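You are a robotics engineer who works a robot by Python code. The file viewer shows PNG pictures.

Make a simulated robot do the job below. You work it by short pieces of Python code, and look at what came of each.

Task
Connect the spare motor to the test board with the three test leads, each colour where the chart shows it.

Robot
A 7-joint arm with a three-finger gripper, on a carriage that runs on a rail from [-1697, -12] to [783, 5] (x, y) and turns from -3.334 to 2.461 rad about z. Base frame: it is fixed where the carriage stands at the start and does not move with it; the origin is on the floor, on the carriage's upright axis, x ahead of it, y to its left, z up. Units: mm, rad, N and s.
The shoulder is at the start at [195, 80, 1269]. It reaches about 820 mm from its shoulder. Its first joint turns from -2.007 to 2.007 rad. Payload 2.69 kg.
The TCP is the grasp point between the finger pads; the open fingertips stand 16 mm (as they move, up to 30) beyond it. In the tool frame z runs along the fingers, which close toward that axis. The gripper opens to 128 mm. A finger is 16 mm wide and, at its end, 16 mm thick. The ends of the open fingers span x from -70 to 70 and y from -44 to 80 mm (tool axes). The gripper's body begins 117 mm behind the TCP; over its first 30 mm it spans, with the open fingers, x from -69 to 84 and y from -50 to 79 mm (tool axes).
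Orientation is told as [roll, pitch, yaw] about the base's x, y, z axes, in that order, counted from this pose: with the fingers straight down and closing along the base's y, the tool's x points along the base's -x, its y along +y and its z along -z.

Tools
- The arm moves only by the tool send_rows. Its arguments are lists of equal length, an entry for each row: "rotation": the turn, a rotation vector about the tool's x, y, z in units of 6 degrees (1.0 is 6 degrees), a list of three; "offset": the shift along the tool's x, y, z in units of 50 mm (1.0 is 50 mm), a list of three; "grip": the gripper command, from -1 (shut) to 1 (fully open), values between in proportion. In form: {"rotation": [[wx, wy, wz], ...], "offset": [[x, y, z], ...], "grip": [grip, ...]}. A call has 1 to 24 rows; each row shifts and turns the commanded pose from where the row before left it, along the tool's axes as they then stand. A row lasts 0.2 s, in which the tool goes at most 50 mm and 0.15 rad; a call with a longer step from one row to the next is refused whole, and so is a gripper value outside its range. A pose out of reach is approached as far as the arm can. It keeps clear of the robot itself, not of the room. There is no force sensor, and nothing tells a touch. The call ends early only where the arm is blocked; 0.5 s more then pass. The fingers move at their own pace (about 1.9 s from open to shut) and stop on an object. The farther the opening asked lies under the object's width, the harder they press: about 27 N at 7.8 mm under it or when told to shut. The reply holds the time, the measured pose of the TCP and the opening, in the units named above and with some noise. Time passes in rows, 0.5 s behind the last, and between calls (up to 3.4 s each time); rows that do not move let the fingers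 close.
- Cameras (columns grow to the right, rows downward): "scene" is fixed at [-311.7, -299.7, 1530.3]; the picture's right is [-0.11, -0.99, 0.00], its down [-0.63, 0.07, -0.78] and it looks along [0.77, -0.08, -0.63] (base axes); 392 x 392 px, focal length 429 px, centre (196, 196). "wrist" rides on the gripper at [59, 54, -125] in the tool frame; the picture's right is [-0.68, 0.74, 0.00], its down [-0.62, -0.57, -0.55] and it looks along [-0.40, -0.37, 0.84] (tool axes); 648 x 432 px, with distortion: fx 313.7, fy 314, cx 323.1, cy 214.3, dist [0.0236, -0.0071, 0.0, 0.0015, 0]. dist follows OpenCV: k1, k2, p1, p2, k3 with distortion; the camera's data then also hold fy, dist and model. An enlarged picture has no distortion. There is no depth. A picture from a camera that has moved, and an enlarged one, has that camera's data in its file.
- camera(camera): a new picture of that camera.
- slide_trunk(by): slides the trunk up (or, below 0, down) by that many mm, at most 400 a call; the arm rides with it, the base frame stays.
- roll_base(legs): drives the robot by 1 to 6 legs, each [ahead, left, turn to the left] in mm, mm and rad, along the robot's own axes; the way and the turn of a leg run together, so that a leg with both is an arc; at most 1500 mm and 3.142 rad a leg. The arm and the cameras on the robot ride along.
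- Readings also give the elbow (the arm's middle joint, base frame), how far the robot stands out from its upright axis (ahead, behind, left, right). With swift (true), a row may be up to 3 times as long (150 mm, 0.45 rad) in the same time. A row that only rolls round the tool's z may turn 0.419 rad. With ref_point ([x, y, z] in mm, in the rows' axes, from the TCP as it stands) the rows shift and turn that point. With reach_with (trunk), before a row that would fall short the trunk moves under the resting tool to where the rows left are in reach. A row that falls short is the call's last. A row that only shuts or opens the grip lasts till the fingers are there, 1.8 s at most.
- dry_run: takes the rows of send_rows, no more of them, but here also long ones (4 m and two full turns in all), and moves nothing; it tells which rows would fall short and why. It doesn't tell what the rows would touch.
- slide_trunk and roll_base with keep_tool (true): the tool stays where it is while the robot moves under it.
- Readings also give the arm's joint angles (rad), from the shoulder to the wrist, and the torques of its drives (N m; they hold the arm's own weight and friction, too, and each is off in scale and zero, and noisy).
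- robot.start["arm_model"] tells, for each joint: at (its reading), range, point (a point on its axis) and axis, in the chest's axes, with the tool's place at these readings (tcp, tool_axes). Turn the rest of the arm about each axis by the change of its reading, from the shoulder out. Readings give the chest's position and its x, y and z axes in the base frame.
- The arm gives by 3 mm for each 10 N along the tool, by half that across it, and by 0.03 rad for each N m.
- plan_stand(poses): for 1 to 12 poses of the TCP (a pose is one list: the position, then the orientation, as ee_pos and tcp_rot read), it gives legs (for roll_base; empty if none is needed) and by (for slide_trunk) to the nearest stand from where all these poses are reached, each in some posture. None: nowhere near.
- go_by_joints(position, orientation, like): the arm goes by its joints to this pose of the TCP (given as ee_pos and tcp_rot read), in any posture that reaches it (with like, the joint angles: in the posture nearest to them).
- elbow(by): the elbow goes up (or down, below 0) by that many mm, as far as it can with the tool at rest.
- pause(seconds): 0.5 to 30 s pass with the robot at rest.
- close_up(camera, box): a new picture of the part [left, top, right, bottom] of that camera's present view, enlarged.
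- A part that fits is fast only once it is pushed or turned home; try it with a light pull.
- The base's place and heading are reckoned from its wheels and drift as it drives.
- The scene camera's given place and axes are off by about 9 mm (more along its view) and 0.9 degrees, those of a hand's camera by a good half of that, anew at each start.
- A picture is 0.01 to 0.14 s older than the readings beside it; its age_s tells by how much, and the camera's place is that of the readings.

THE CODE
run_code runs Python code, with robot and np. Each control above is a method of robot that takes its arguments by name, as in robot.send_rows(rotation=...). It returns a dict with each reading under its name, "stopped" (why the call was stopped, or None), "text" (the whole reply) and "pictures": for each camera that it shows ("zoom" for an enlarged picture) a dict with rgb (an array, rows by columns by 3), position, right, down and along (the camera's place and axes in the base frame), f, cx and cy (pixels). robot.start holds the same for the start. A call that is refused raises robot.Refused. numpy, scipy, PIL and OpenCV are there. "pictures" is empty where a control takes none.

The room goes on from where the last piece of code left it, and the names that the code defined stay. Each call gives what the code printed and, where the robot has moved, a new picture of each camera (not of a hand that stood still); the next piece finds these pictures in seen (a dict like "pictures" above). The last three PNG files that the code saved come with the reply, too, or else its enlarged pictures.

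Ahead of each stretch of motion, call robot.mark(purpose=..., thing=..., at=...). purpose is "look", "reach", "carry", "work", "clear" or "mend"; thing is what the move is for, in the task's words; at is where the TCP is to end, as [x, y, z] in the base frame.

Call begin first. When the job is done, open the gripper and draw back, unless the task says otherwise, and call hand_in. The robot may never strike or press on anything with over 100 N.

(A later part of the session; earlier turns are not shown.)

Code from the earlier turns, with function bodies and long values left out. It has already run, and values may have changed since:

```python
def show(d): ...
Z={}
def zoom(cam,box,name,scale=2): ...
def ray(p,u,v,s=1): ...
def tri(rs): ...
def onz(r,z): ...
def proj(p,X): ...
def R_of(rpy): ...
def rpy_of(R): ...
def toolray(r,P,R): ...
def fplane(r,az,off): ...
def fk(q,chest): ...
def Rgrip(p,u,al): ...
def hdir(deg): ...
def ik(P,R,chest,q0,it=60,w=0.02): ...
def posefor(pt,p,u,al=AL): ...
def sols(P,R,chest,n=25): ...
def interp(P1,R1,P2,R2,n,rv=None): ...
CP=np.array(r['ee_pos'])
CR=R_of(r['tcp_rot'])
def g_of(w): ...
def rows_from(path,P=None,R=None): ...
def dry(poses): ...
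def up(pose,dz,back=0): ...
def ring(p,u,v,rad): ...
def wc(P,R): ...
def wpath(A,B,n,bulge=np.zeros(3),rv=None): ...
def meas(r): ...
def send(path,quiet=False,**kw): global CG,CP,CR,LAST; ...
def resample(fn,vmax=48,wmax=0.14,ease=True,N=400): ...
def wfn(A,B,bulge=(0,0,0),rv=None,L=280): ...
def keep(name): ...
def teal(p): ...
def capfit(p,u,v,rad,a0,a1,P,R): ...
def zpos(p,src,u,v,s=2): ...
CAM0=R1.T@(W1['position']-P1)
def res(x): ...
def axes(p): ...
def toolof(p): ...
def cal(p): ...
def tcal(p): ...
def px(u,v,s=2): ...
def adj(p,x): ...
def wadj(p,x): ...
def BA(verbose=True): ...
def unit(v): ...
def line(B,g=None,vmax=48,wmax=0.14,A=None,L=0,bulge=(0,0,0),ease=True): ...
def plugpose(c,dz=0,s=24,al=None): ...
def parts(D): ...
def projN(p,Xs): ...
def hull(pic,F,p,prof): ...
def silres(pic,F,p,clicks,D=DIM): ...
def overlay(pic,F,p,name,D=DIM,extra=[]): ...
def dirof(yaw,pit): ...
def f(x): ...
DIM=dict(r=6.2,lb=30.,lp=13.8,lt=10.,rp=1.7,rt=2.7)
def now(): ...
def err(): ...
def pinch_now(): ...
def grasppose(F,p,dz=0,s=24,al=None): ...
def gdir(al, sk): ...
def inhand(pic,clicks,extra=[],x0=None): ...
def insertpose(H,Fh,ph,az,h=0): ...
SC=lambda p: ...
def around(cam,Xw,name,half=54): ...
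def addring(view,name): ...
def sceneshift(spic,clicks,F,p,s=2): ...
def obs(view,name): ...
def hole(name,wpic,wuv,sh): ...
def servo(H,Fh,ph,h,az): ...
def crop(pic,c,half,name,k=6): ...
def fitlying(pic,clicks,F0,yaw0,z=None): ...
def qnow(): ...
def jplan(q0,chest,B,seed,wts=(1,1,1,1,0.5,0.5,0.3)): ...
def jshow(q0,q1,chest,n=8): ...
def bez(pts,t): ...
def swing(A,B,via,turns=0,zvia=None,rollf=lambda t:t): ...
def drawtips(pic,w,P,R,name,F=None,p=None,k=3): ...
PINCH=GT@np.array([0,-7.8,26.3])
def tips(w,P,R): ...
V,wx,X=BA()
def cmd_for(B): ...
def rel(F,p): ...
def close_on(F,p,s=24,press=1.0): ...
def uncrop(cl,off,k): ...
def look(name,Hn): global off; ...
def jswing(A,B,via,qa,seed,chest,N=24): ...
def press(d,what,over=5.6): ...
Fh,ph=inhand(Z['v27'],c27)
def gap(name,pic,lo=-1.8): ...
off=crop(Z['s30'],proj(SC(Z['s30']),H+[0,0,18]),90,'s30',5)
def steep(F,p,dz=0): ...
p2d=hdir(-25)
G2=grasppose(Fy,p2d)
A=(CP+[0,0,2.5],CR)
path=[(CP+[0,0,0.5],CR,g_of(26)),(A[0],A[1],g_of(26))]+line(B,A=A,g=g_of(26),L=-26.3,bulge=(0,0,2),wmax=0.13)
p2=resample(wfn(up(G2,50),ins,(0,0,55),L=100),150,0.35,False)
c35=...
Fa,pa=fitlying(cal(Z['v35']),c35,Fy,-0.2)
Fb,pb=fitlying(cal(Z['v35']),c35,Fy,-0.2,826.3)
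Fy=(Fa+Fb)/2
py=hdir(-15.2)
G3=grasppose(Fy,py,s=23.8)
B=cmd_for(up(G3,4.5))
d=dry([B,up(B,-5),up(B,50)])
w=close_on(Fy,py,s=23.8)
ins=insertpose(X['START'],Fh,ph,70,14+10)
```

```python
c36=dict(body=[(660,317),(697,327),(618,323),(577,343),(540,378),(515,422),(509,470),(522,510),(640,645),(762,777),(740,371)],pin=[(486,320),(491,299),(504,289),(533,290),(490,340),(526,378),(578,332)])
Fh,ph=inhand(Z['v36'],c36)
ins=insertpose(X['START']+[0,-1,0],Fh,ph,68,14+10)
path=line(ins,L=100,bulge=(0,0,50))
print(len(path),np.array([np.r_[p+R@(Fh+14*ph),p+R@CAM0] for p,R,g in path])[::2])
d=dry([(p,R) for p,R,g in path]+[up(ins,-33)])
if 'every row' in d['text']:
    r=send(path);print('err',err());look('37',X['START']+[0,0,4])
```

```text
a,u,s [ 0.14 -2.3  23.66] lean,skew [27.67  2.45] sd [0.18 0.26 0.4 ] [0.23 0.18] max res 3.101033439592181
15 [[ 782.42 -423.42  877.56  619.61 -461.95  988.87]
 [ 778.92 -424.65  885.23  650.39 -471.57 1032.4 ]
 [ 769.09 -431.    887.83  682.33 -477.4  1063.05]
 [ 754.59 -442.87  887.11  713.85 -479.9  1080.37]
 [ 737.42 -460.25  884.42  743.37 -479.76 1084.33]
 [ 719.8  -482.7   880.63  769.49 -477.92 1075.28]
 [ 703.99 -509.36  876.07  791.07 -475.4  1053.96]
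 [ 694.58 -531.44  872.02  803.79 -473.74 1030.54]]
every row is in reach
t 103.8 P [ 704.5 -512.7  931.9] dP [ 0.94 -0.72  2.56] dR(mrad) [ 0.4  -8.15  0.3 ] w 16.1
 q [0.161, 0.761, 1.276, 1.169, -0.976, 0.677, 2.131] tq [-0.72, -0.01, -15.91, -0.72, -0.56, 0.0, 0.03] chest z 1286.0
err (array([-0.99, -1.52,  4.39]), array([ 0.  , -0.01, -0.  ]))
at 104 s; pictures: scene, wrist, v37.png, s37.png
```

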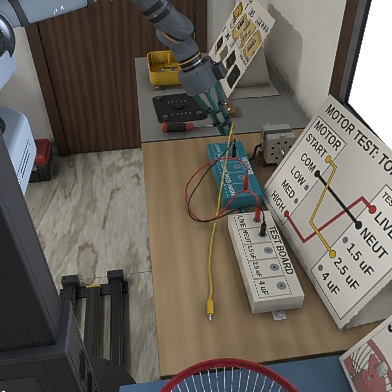

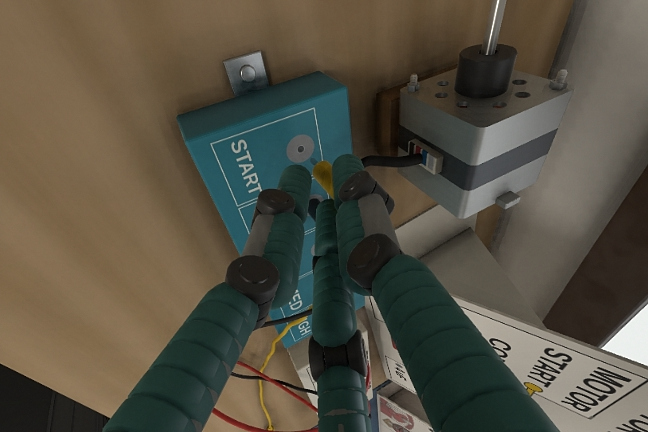

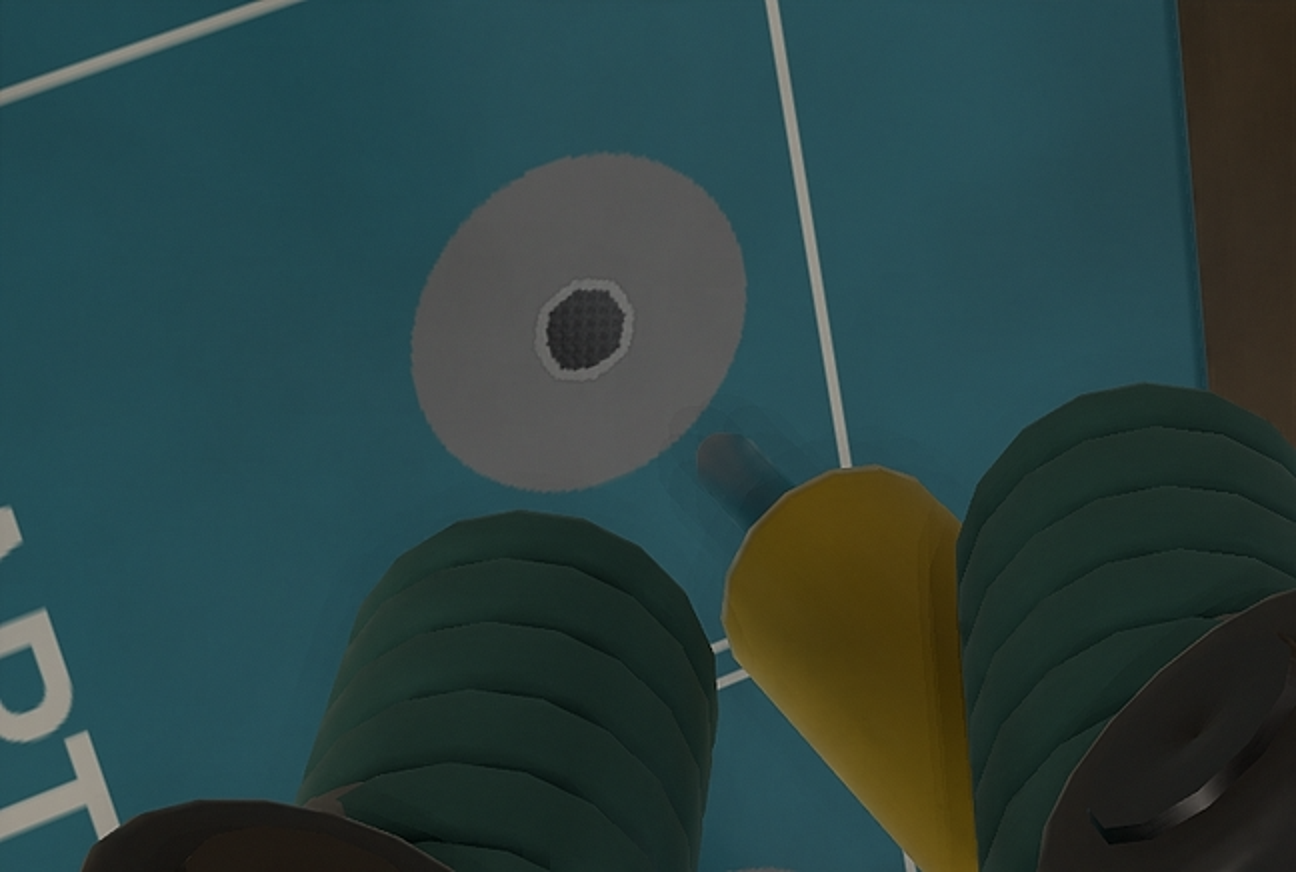

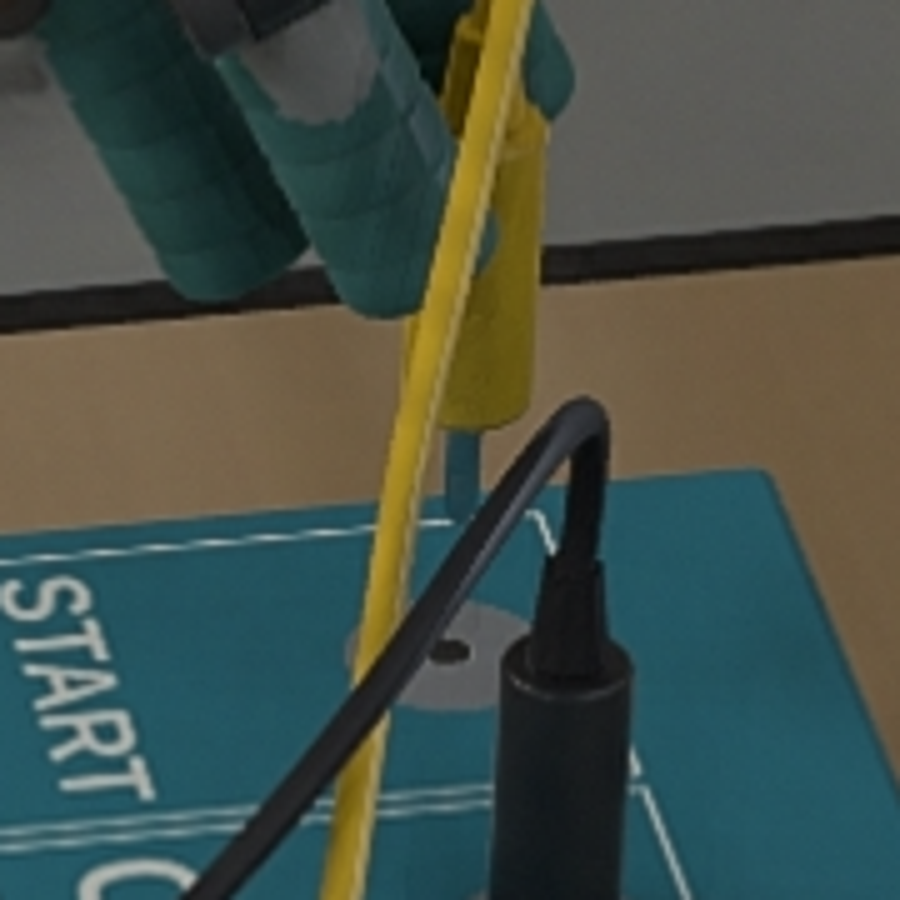

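```python
c37=dict(body=[(877,465),(913,477),(835,470),(792,489),(755,524),(729,569),(721,617),(733,659),(820,760),(912,865),(956,518)],pin=[(696,463),(701,443),(715,433),(743,434),(700,484),(740,524),(790,480)])
Fh,ph=inhand(Z['v37'],c37)
P,R=now()
sh=sceneshift(Z['s37'],uncrop(dict(body=[(403,375),(410,325),(531,400),(540,270),(549,135),(470,432),(512,424)],pin=[(444,480),(480,470),(459,523)]),off,5),P+R@Fh,R@ph)
H=hole('START',Z['v37'],px(585,330),sh);print('tip-H',P+R@(Fh+13.8*ph)-H,R@ph)
B=servo(H,Fh,ph,13.8+3.5,68);print(B[0]-CP)
r=send(line(B,vmax=6))
P,R=now();print('tip-H',P+R@(Fh+13.8*ph)-H,R@ph)
look('38',H);overlay(tcal(Z['v38']),Fh,ph,'v38',DIM,[Fh+(13.8+k)*ph for k in (0,3,6)])
```

```text
a,u,s [ 0.01 -1.87 23.23] lean,skew [28.19  1.38] sd [0.18 0.25 0.38] [0.24 0.19] max res 2.2563849009964922
scene shift [-1.18  0.26] res 0.5446382272132186
hole [ 695.05 -531.88  861.91] [0.14, 0.14]
tip-H [ 0.01 -0.7  15.06] [ 0.03  0.   -1.  ]
[  0.85   1.07 -11.81]
t 104.7 P [ 705.2 -511.   919.1] dP [ 0.78 -0.1   1.57] dR(mrad) [-0.47 -5.04  1.01] w 16.1
 q [0.152, 0.757, 1.314, 1.147, -1.018, 0.679, 2.135] tq [-0.39, -0.01, -15.94, -0.56, -0.73, 0.1, 0.06] chest z 1286.0
tip-H [1.03 0.32 2.61] [-0. -0. -1.]
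at 105 s; pictures: scene, wrist, s38.png, v38.png
```

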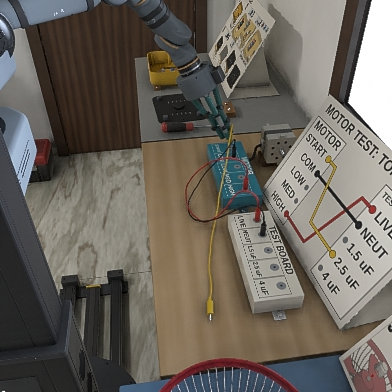

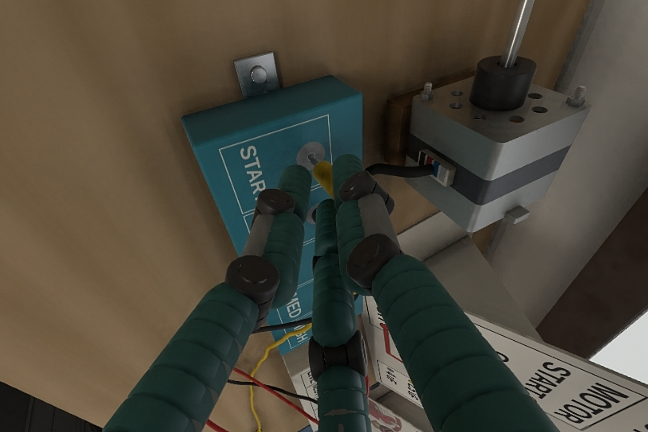

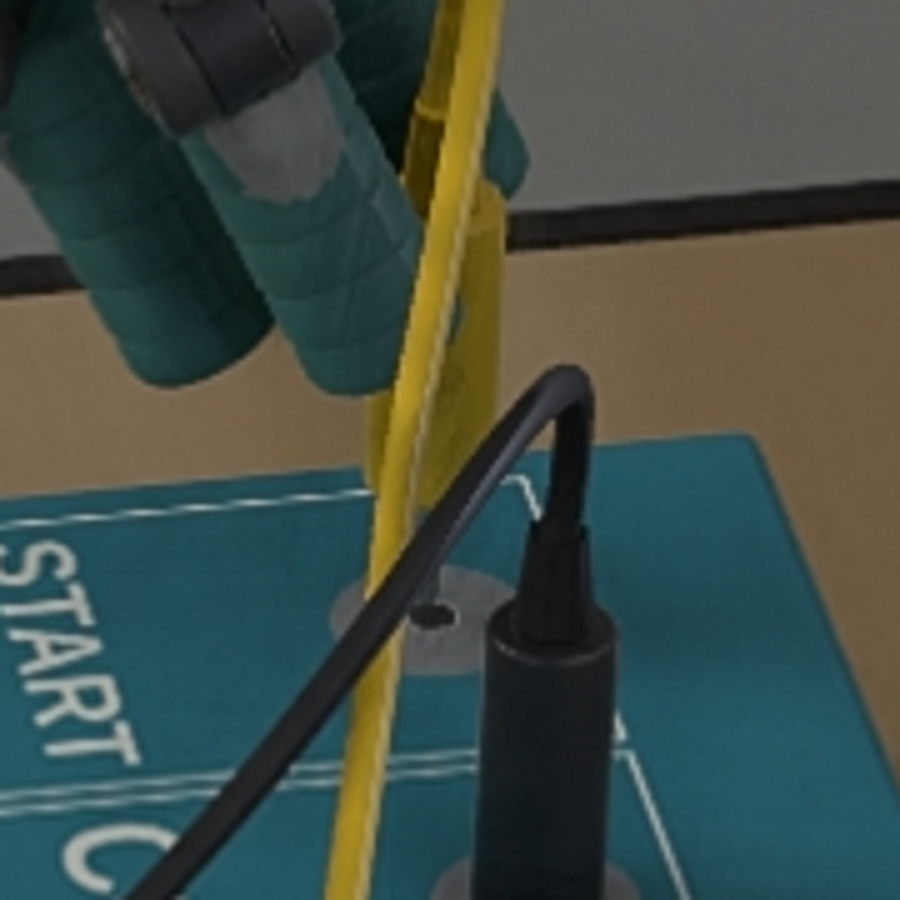

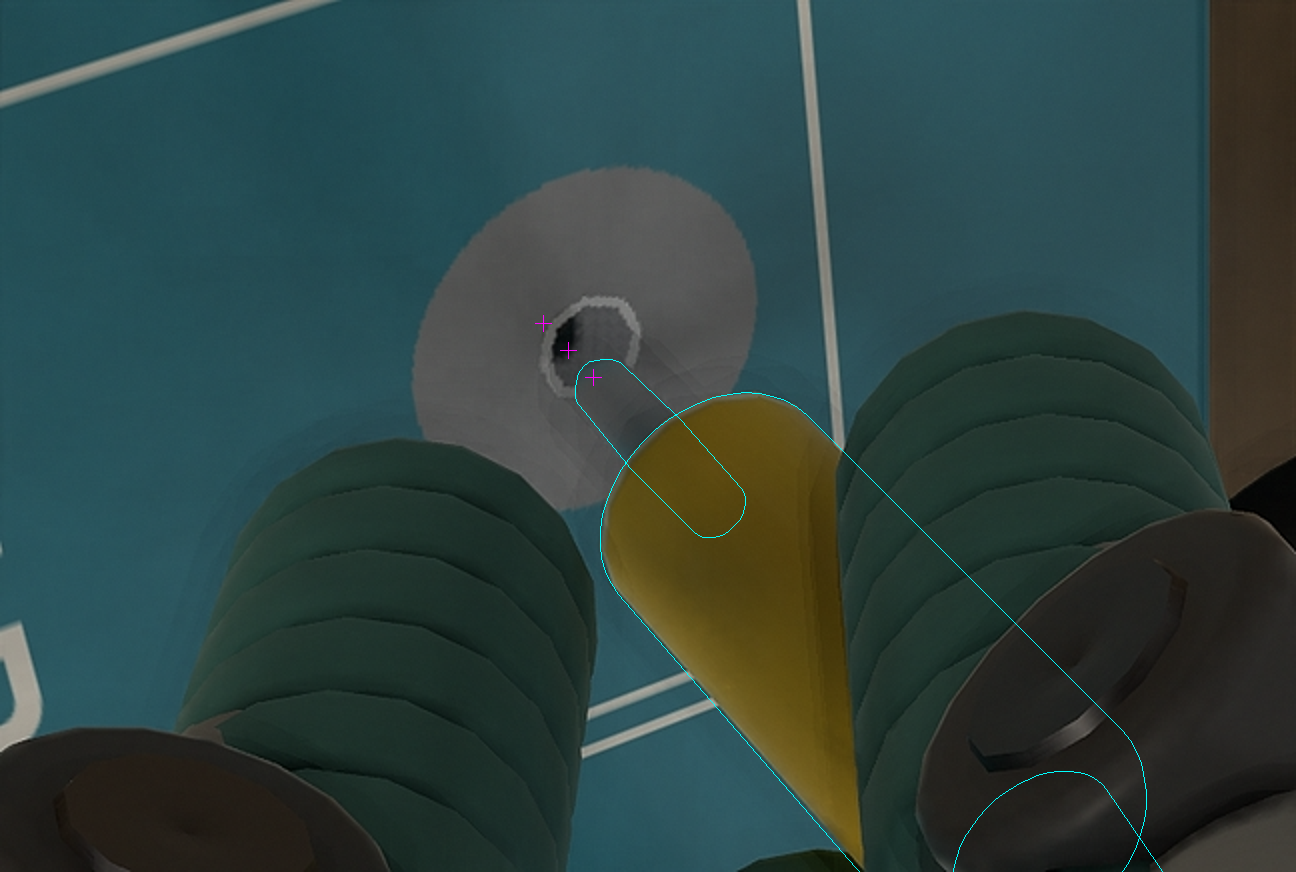

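```python
P,R=now()
sh=sceneshift(Z['s38'],uncrop(dict(body=[(365,470),(369,410),(497,400),(503,270),(508,208),(428,511)],pin=[(440,575),(424,603)]),off,5),P+R@Fh,R@ph)
H=hole('START',Z['v38'],px(591,347),sh);d=P+R@(Fh+13.8*ph)-H;print('tip-H',d,R@ph)
assert np.abs(d[:2]).max()<2 and 1.5<d[2]<5
press(d*[1.15,1.15,1],'yellow test lead, press into motor START',over=7)
look('39',H);overlay(tcal(Z['v39']),Fh,ph,'v39',DIM)
```

```text
scene shift [-1.33  1.28] res 0.3220404371741617
hole [ 696.32 -532.3   862.27] [0.12, 0.12]
tip-H [-0.13  0.91  2.45] [-0. -0. -1.]
t 106.4 P [ 704.4 -511.9  902.3] dP [-0.16  0.05  8.03] dR(mrad) [-11.43  -1.22  -0.74] w 16.1
 q [0.159, 0.747, 1.377, 1.093, -1.04, 0.677, 2.161] tq [0.13, -1.06, -10.92, 0.49, 0.29, -0.34, 0.07] chest z 1285.3
face-H [-0.59 -0.48 -0.86] [-0.01 -0.01 -1.  ] err (array([-0.08, -0.86,  9.54]), array([-0.01,  0.  , -0.  ]))
at 106 s; pictures: scene, wrist, s39.png, v39.png
```

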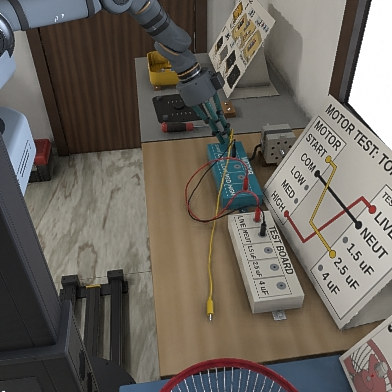

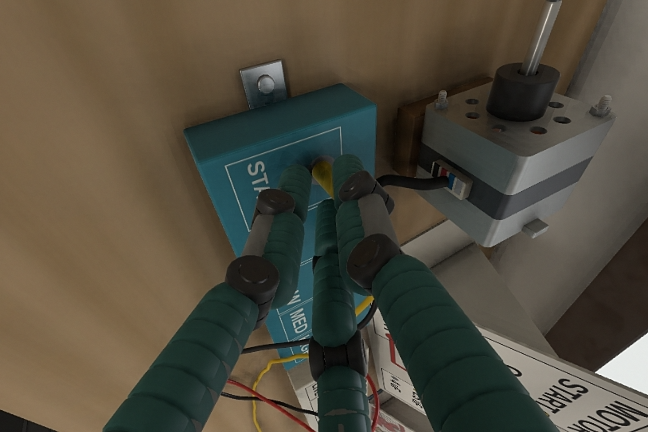

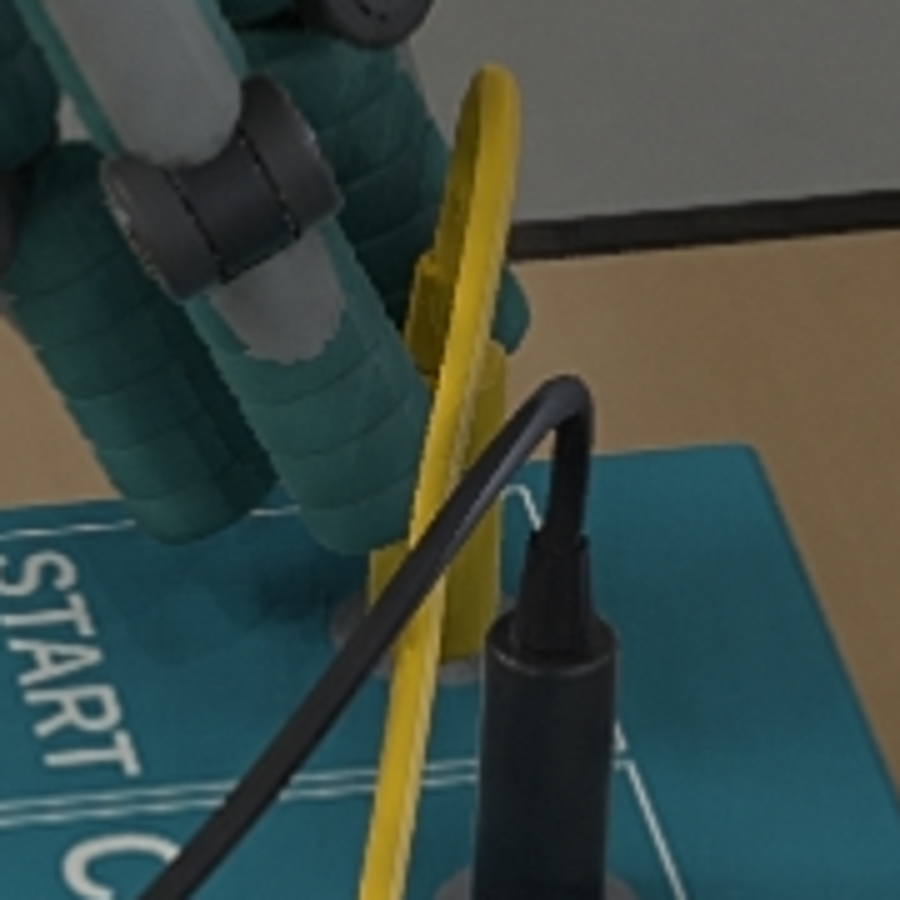

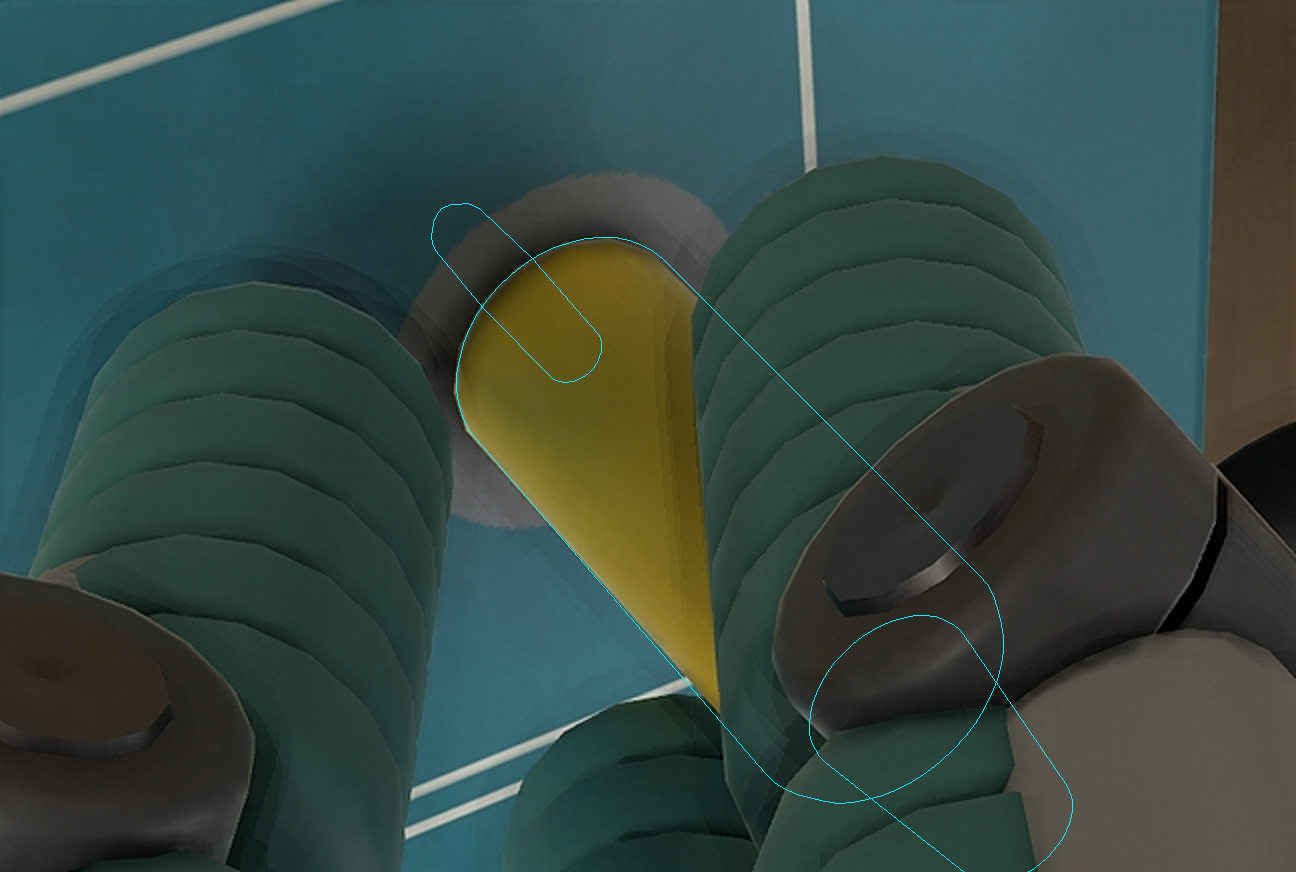

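```python
robot.mark(purpose='work',thing='yellow test lead, light pull at motor START',at=(CP+[0,0,9]).tolist())
r=send(line((CP+[0,0,9],CR),vmax=5))
around('wrist',H+[0,0,8],'v40',54)
zoom('scene',[182,275,247,340],'s_near4');zoom('scene',[160,120,310,270],'s_all');
```

```text
t 107.0 P [ 704.3 -512.3  902.6] dP [-0.26 -0.35 -0.67] dR(mrad) [ 3.69 -4.81 -2.6 ] w 16.1
 q [0.164, 0.747, 1.363, 1.107, -1.021, 0.674, 2.145] tq [-0.97, -1.16, -18.47, -1.83, -1.09, 0.19, 0.04] chest z 1285.2
at 107 s; pictures: scene, wrist, v40.png, s_near4.png, s_all.png
```

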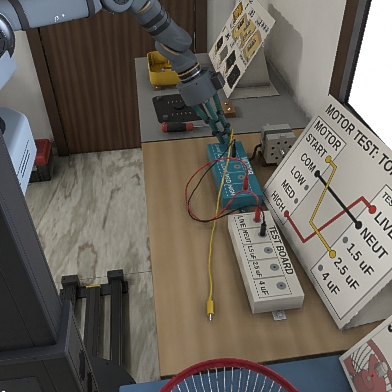

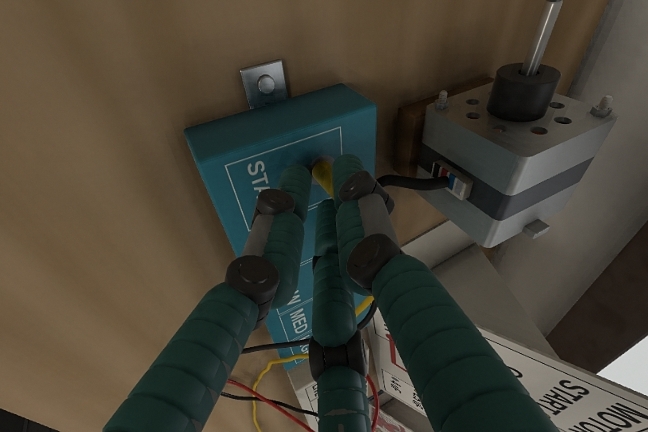

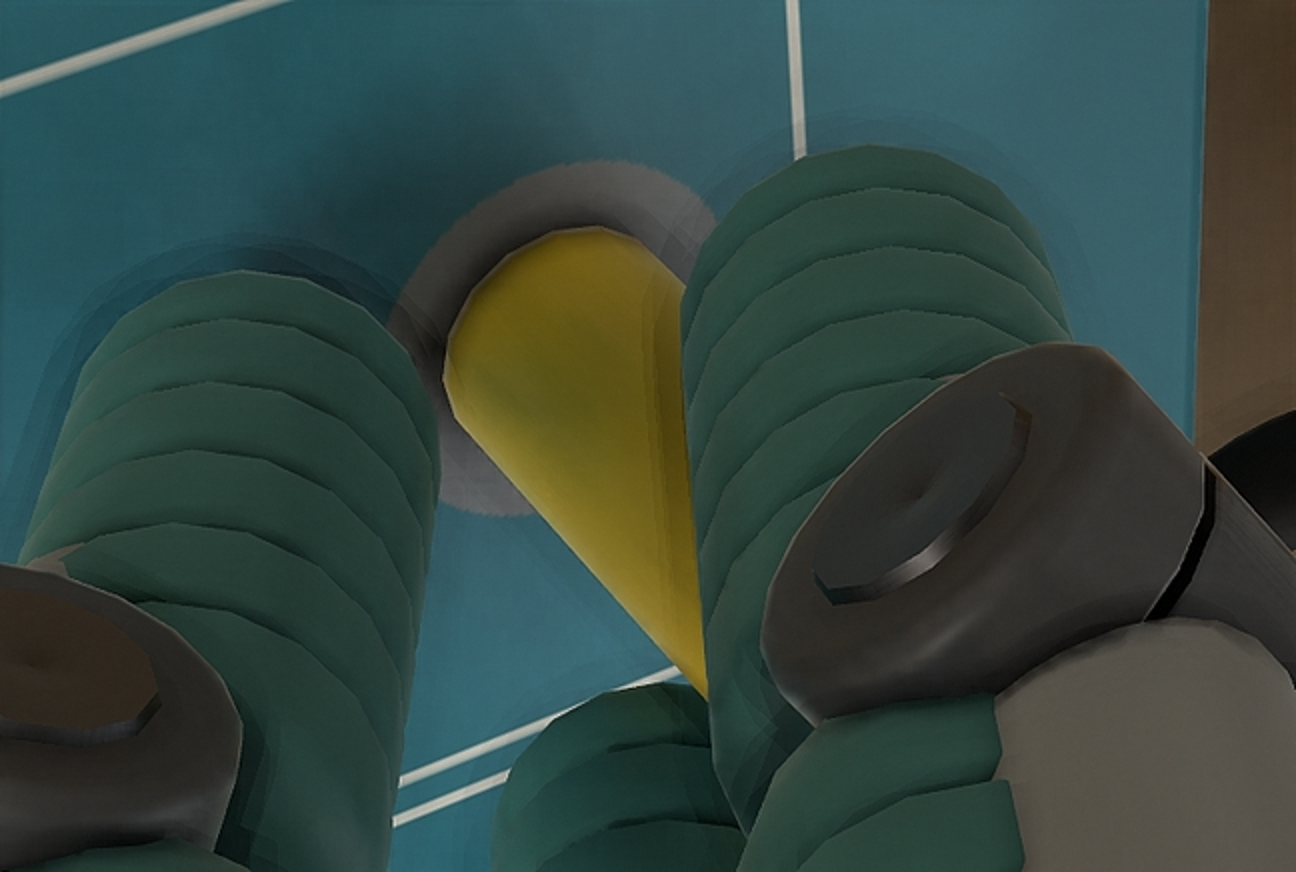

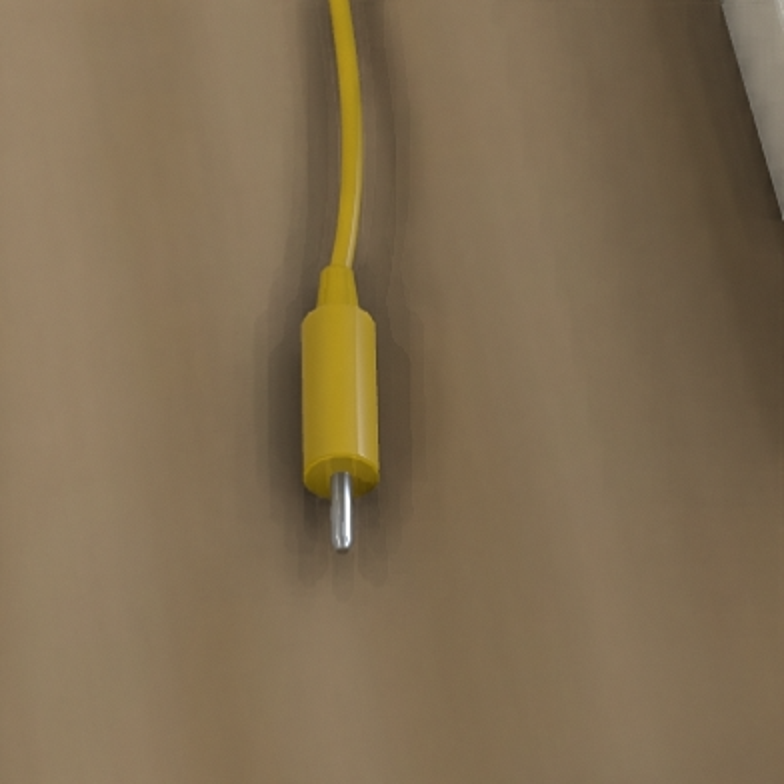

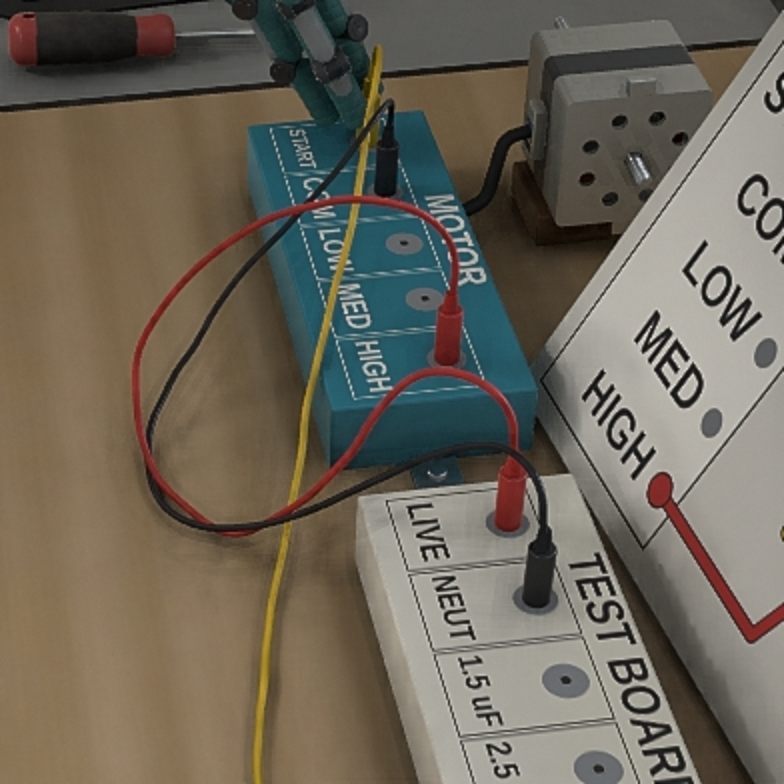

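```python
FyN,pyN=fitlying(SC(Z['s_near4']),dict(body=[(302,330),(303,400),(304,478),(376,325),(378,400),(379,474),(322,496),(364,494)],pin=[(341,553),(331,540),(351,540)],boot=[(322,270),(351,268)]),[172,-392,827],np.pi,827.2)
FyN[2]=826.3;G=grasppose(FyN,pyN);pre=up(G,65,20)
q,chest=qnow();ret=(CP-40*CR[:,2]+[0,0,2],CR)
fn=jswing(ret,pre,[[730,-400,1050],[350,-340,1060]],q,[-2.0,1.25,0.3],chest);print(fn.qs[::4])
path=resample(fn,48,0.147,True,120);print(len(path),np.array([np.r_[p+R@[0,0,25],wc(p,R),p+R@CAM0] for p,R in path[::3]]))
ins=insertpose(X['2.5'],Fh,ph,115,14+10)
p2=resample(wfn(up(G,50),ins,(0,0,55),L=100),150,0.45,False)
d=dry([ret]+path[1::2]+[G,up(G,50)]+p2+[up(ins,-33)]);assert 'every row' in d['text']
robot.mark(purpose='clear',thing='yellow test lead, motor START',at=ret[0].tolist())
r=send([(CP,CR,g_of(24)),(CP-12*CR[:,2],CR,g_of(24)),(ret[0],ret[1],g_of(24))],quiet=True)
robot.mark(purpose='reach',thing='yellow test lead, free plug',at=G[0].tolist())
r=send([(p,R,g_of(28)) for p,R in path])
print('err',err(),'pinch',pinch_now())
around('wrist',FyN-12*pyN,'v41',54);zoom('scene',[150,130,310,290],'s_all');
```

```text
F [ 172.84 -390.08  827.2 ] yaw 171.57948624306454 res 0.24562952664255358
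[[ 0.09  0.8   1.24  1.21 -1.01  0.7   2.13]
 [ 0.    0.83  1.04  1.45 -1.12  0.8   1.77]
 [-0.04  0.88  0.9   1.69 -1.23  0.91  1.41]
 [-0.01  0.93  0.86  1.88 -1.33  1.01  1.06]
 [ 0.12  0.97  0.95  1.95 -1.44  1.11  0.7 ]
 [ 0.31  1.02  1.17  1.83 -1.55  1.22  0.34]
 [ 0.51  1.    1.47  1.51 -1.66  1.32 -0.02]]
19 [[ 708.28 -497.78  927.82  766.94 -362.76 1194.94  815.86 -439.52 1044.37]
 [ 686.36 -454.74  976.18  769.66 -317.45 1235.48  797.84 -368.66 1069.53]
 [ 622.55 -418.32 1008.07  745.01 -288.61 1255.47  732.74 -313.52 1081.73]
 [ 530.4  -391.75 1020.44  702.18 -285.79 1249.11  639.91 -280.24 1084.64]
 [ 423.48 -376.83 1011.86  644.13 -316.14 1213.49  538.63 -273.24 1079.38]
 [ 303.68 -376.67  974.73  557.8  -379.95 1143.36  429.65 -297.81 1055.11]
 [ 211.57 -395.81  909.99  477.96 -435.24 1053.18  341.13 -337.48 1001.42]]
every row is in reach
t 112.8 P [ 232.3 -396.6  921.1] dP [-1.1   2.44 -0.62] dR(mrad) [ 2.57  2.51 -1.93] w 27.6
 q [0.778, 0.648, 1.466, 1.651, -1.623, 1.285, 0.138] tq [-0.4, 0.08, -12.3, 2.31, -0.12, 1.41, 0.02] chest z 1289.1
err (array([-0.52,  0.55,  0.64]), array([ 0.,  0., -0.])) pinch [ 213.51 -395.54  903.17]
at 113 s; pictures: scene, wrist, v41.png, s_all.png
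```

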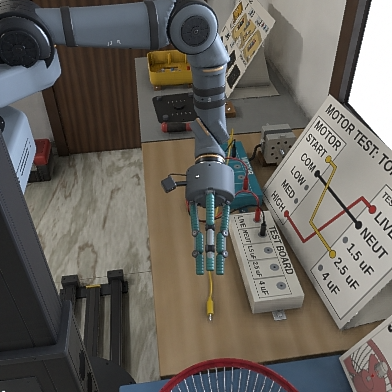

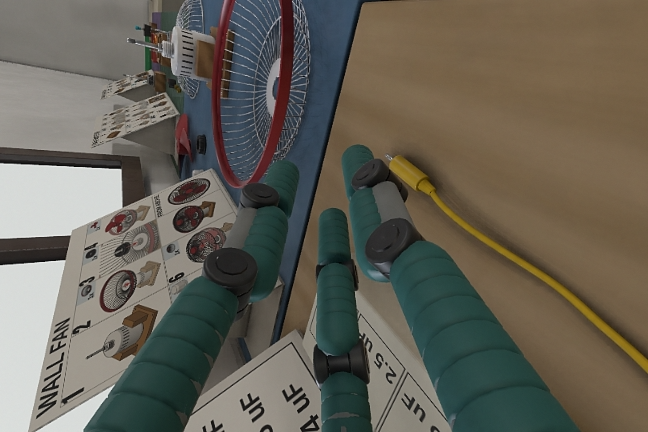

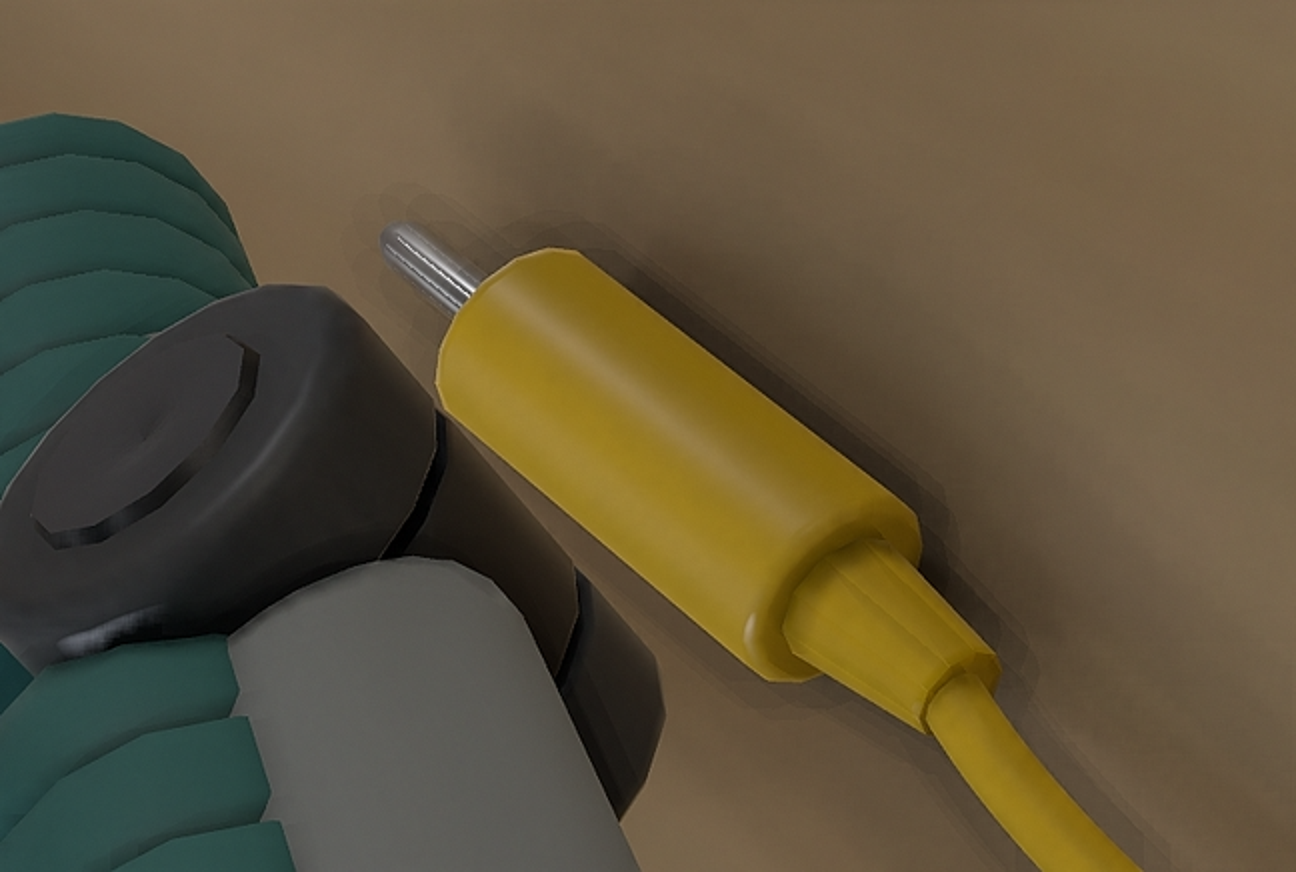

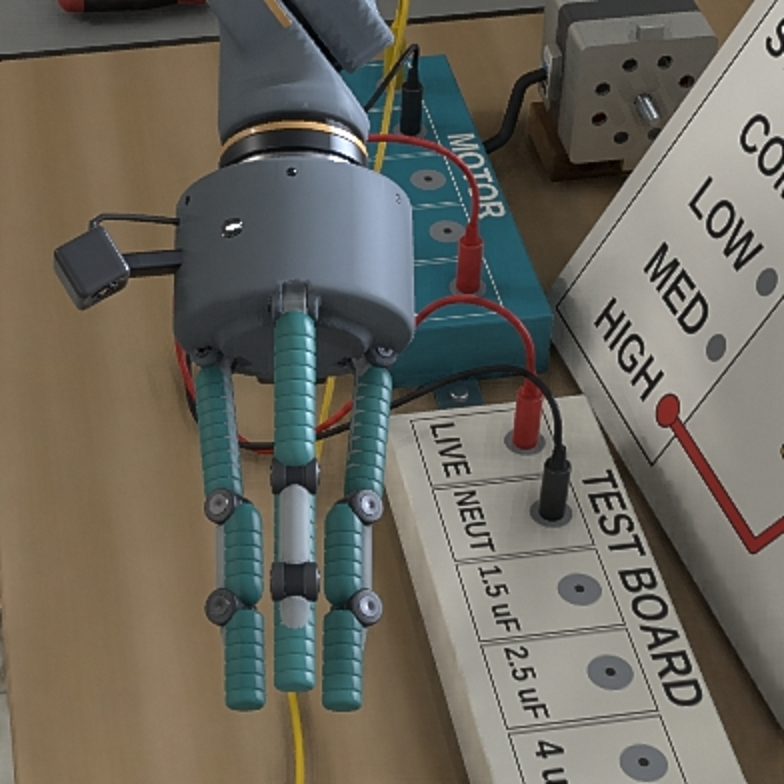

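```python
c41=dict(body=[(578,252),(548,248),(513,259),(481,284),(455,316),(440,351),(436,384),(443,407),(600,541),(763,680),(795,682),(750,385),(914,512),(921,541)],pin=[(380,243),(385,229),(398,222),(417,226),(388,263),(450,313),(478,272)],boot=[(996,657),(1000,678),(924,733),(860,697),(950,602)])
F41,p41=fitlying(cal(Z['v41']),c41,FyN,np.pi)
B=cmd_for(grasppose(F41,p41,5.0))
r=send(line(B,g=g_of(26),vmax=25))
print('err',err(),'pinch',pinch_now());rel(F41,p41)
zoom('wrist',[270,135,378,207],'v42');overlay(cal(Z['v42']),F41,p41,'v42',DIM);zoom('scene',[160,160,310,310],'s_all');
```

```text
F [ 172.54 -389.99  826.96] yaw 171.62560619493325 res 0.23631669879785394
t 113.9 P [ 217.6 -395.9  853.5] dP [1.42 1.07 1.18] dR(mrad) [ 2.82 -1.83 -6.33] w 25.3
 q [0.843, 0.602, 1.702, 1.419, -1.639, 1.278, 0.143] tq [-0.5, 0.14, -12.0, 2.33, -0.11, 1.41, 0.04] chest z 1289.1
err (array([ 2.8 , -0.39,  1.54]), array([-0.  , -0.  , -0.01])) pinch [ 199.68 -394.37  834.6 ]
plug rear point - pinch: along 3.48 side -0.38 up -7.63
at 114 s; pictures: scene, wrist, v42.png, s_all.png
```

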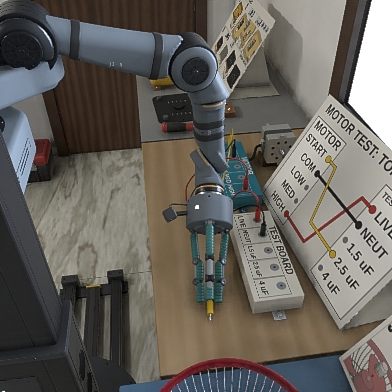

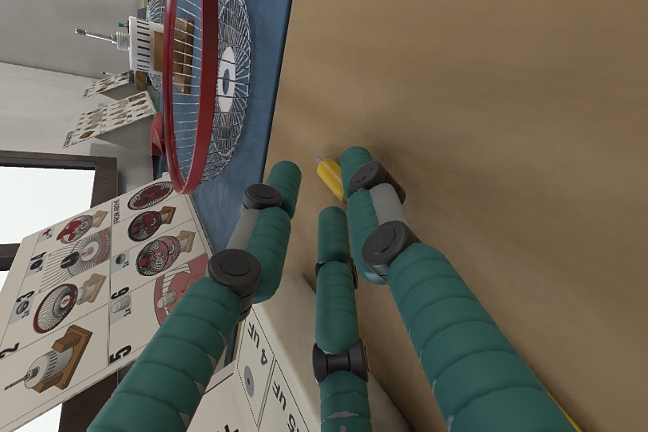

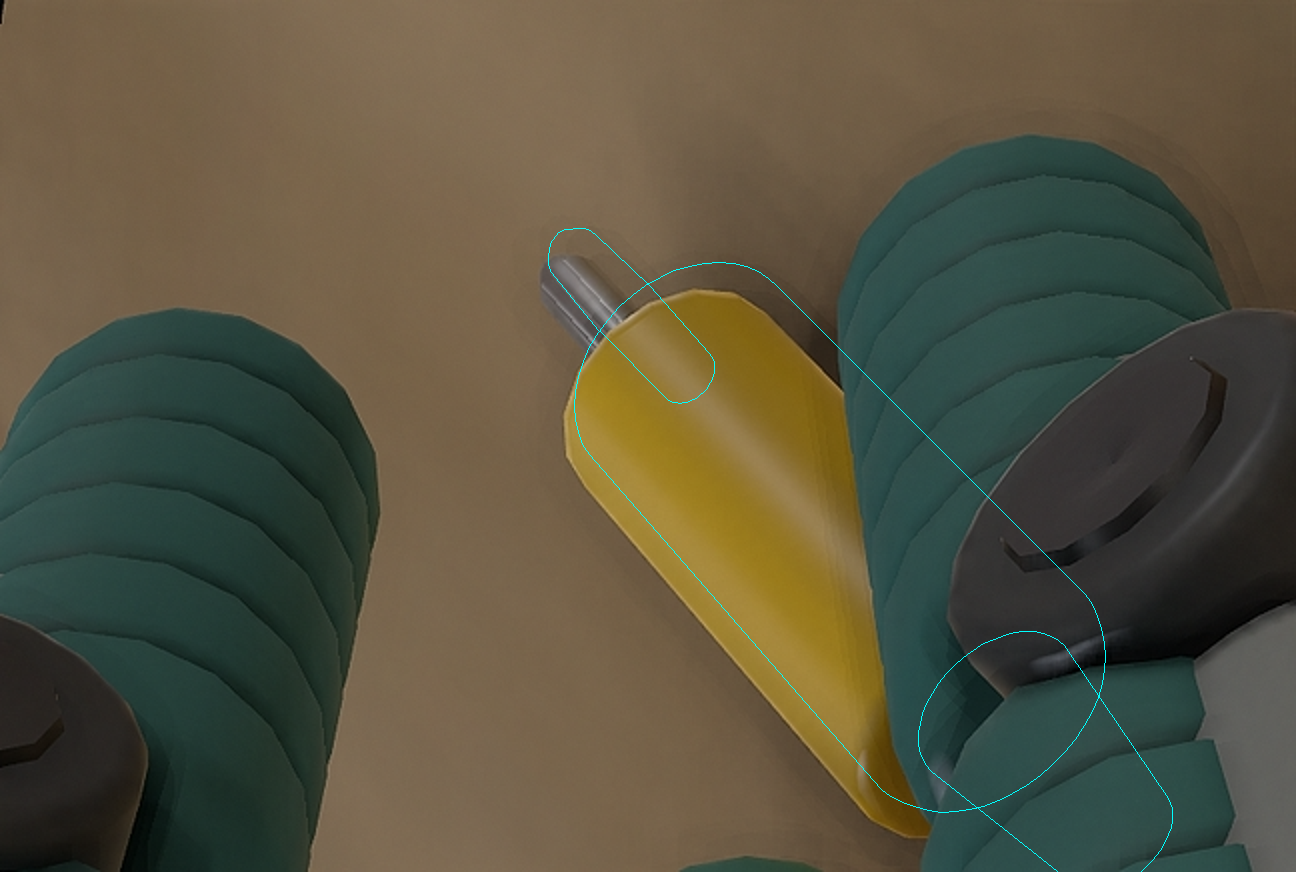

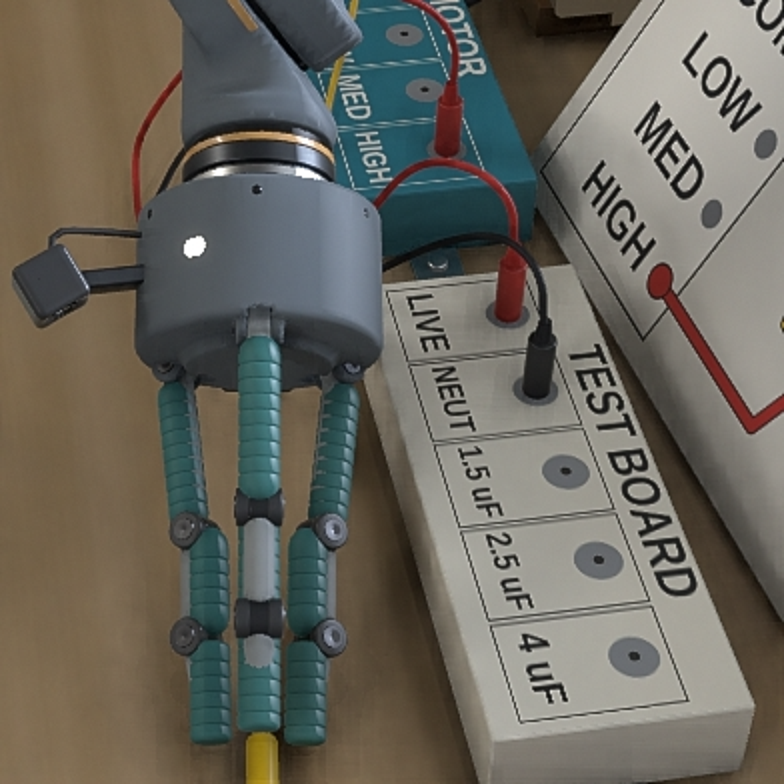

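```python
c42=dict(body=[(737,293),(700,289),(657,298),(612,331),(581,371),(564,414),(566,455),(585,487),(730,656),(873,822),(908,837),(764,310),(838,386)],pin=[(540,284),(543,266),(556,257),(583,258),(545,297),(590,349),(628,305)])
Fa,pa=fitlying(cal(Z['v42']),c42,F41,np.pi);rel(Fa,pa)
Fb,pb=fitlying(cal(Z['v42']),c42,F41,np.pi,826.8);rel(Fb,pb)
w=close_on((Fa+Fb)/2,pa,s=23.8)
ins=insertpose(X['2.5'],Fh,ph,115,14+10)
if 15<w<18:
    robot.mark(purpose='carry',thing='yellow test lead, plug to test board 2.5 uF',at=(ins[0]-[0,0,24]).tolist())
    r=send(line((CP+[14,-2,52],CR),vmax=22))
zoom('wrist',[270,135,378,207],'v43');overlay(tcal(Z['v43']),Fh,ph,'v43',DIM)
```

```text
F [ 172.35 -391.41  827.07] yaw 171.46148382721498 res 0.22378198595853746
plug rear point - pinch: along 3.46 side 1.13 up -7.53
F [ 171.93 -391.55  826.8 ] yaw 171.38460206325658 res 0.21541273343127137
plug rear point - pinch: along 3.86 side 1.36 up -7.80
t 115.3 P [ 213.  -396.5  847.5] dP [0.82 1.11 1.44] dR(mrad) [ 1.51  0.39 -6.26] w 15.8
 q [0.855, 0.599, 1.723, 1.395, -1.649, 1.281, 0.141] tq [-0.4, -0.47, -11.66, 2.31, -0.09, 1.44, 0.02] chest z 1289.0
pinch-axis [-1.26  0.49  0.87]
t 116.5 P [ 228.  -398.4  898.4] dP [1.82 1.21 0.34] dR(mrad) [ 0.65 -0.12 -3.26] w 15.8
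 q [0.801, 0.632, 1.539, 1.585, -1.63, 1.278, 0.148] tq [0.15, -0.85, -12.1, 2.03, 0.09, 1.55, -0.03] chest z 1289.1
at 117 s; pictures: scene, wrist, v43.png
```

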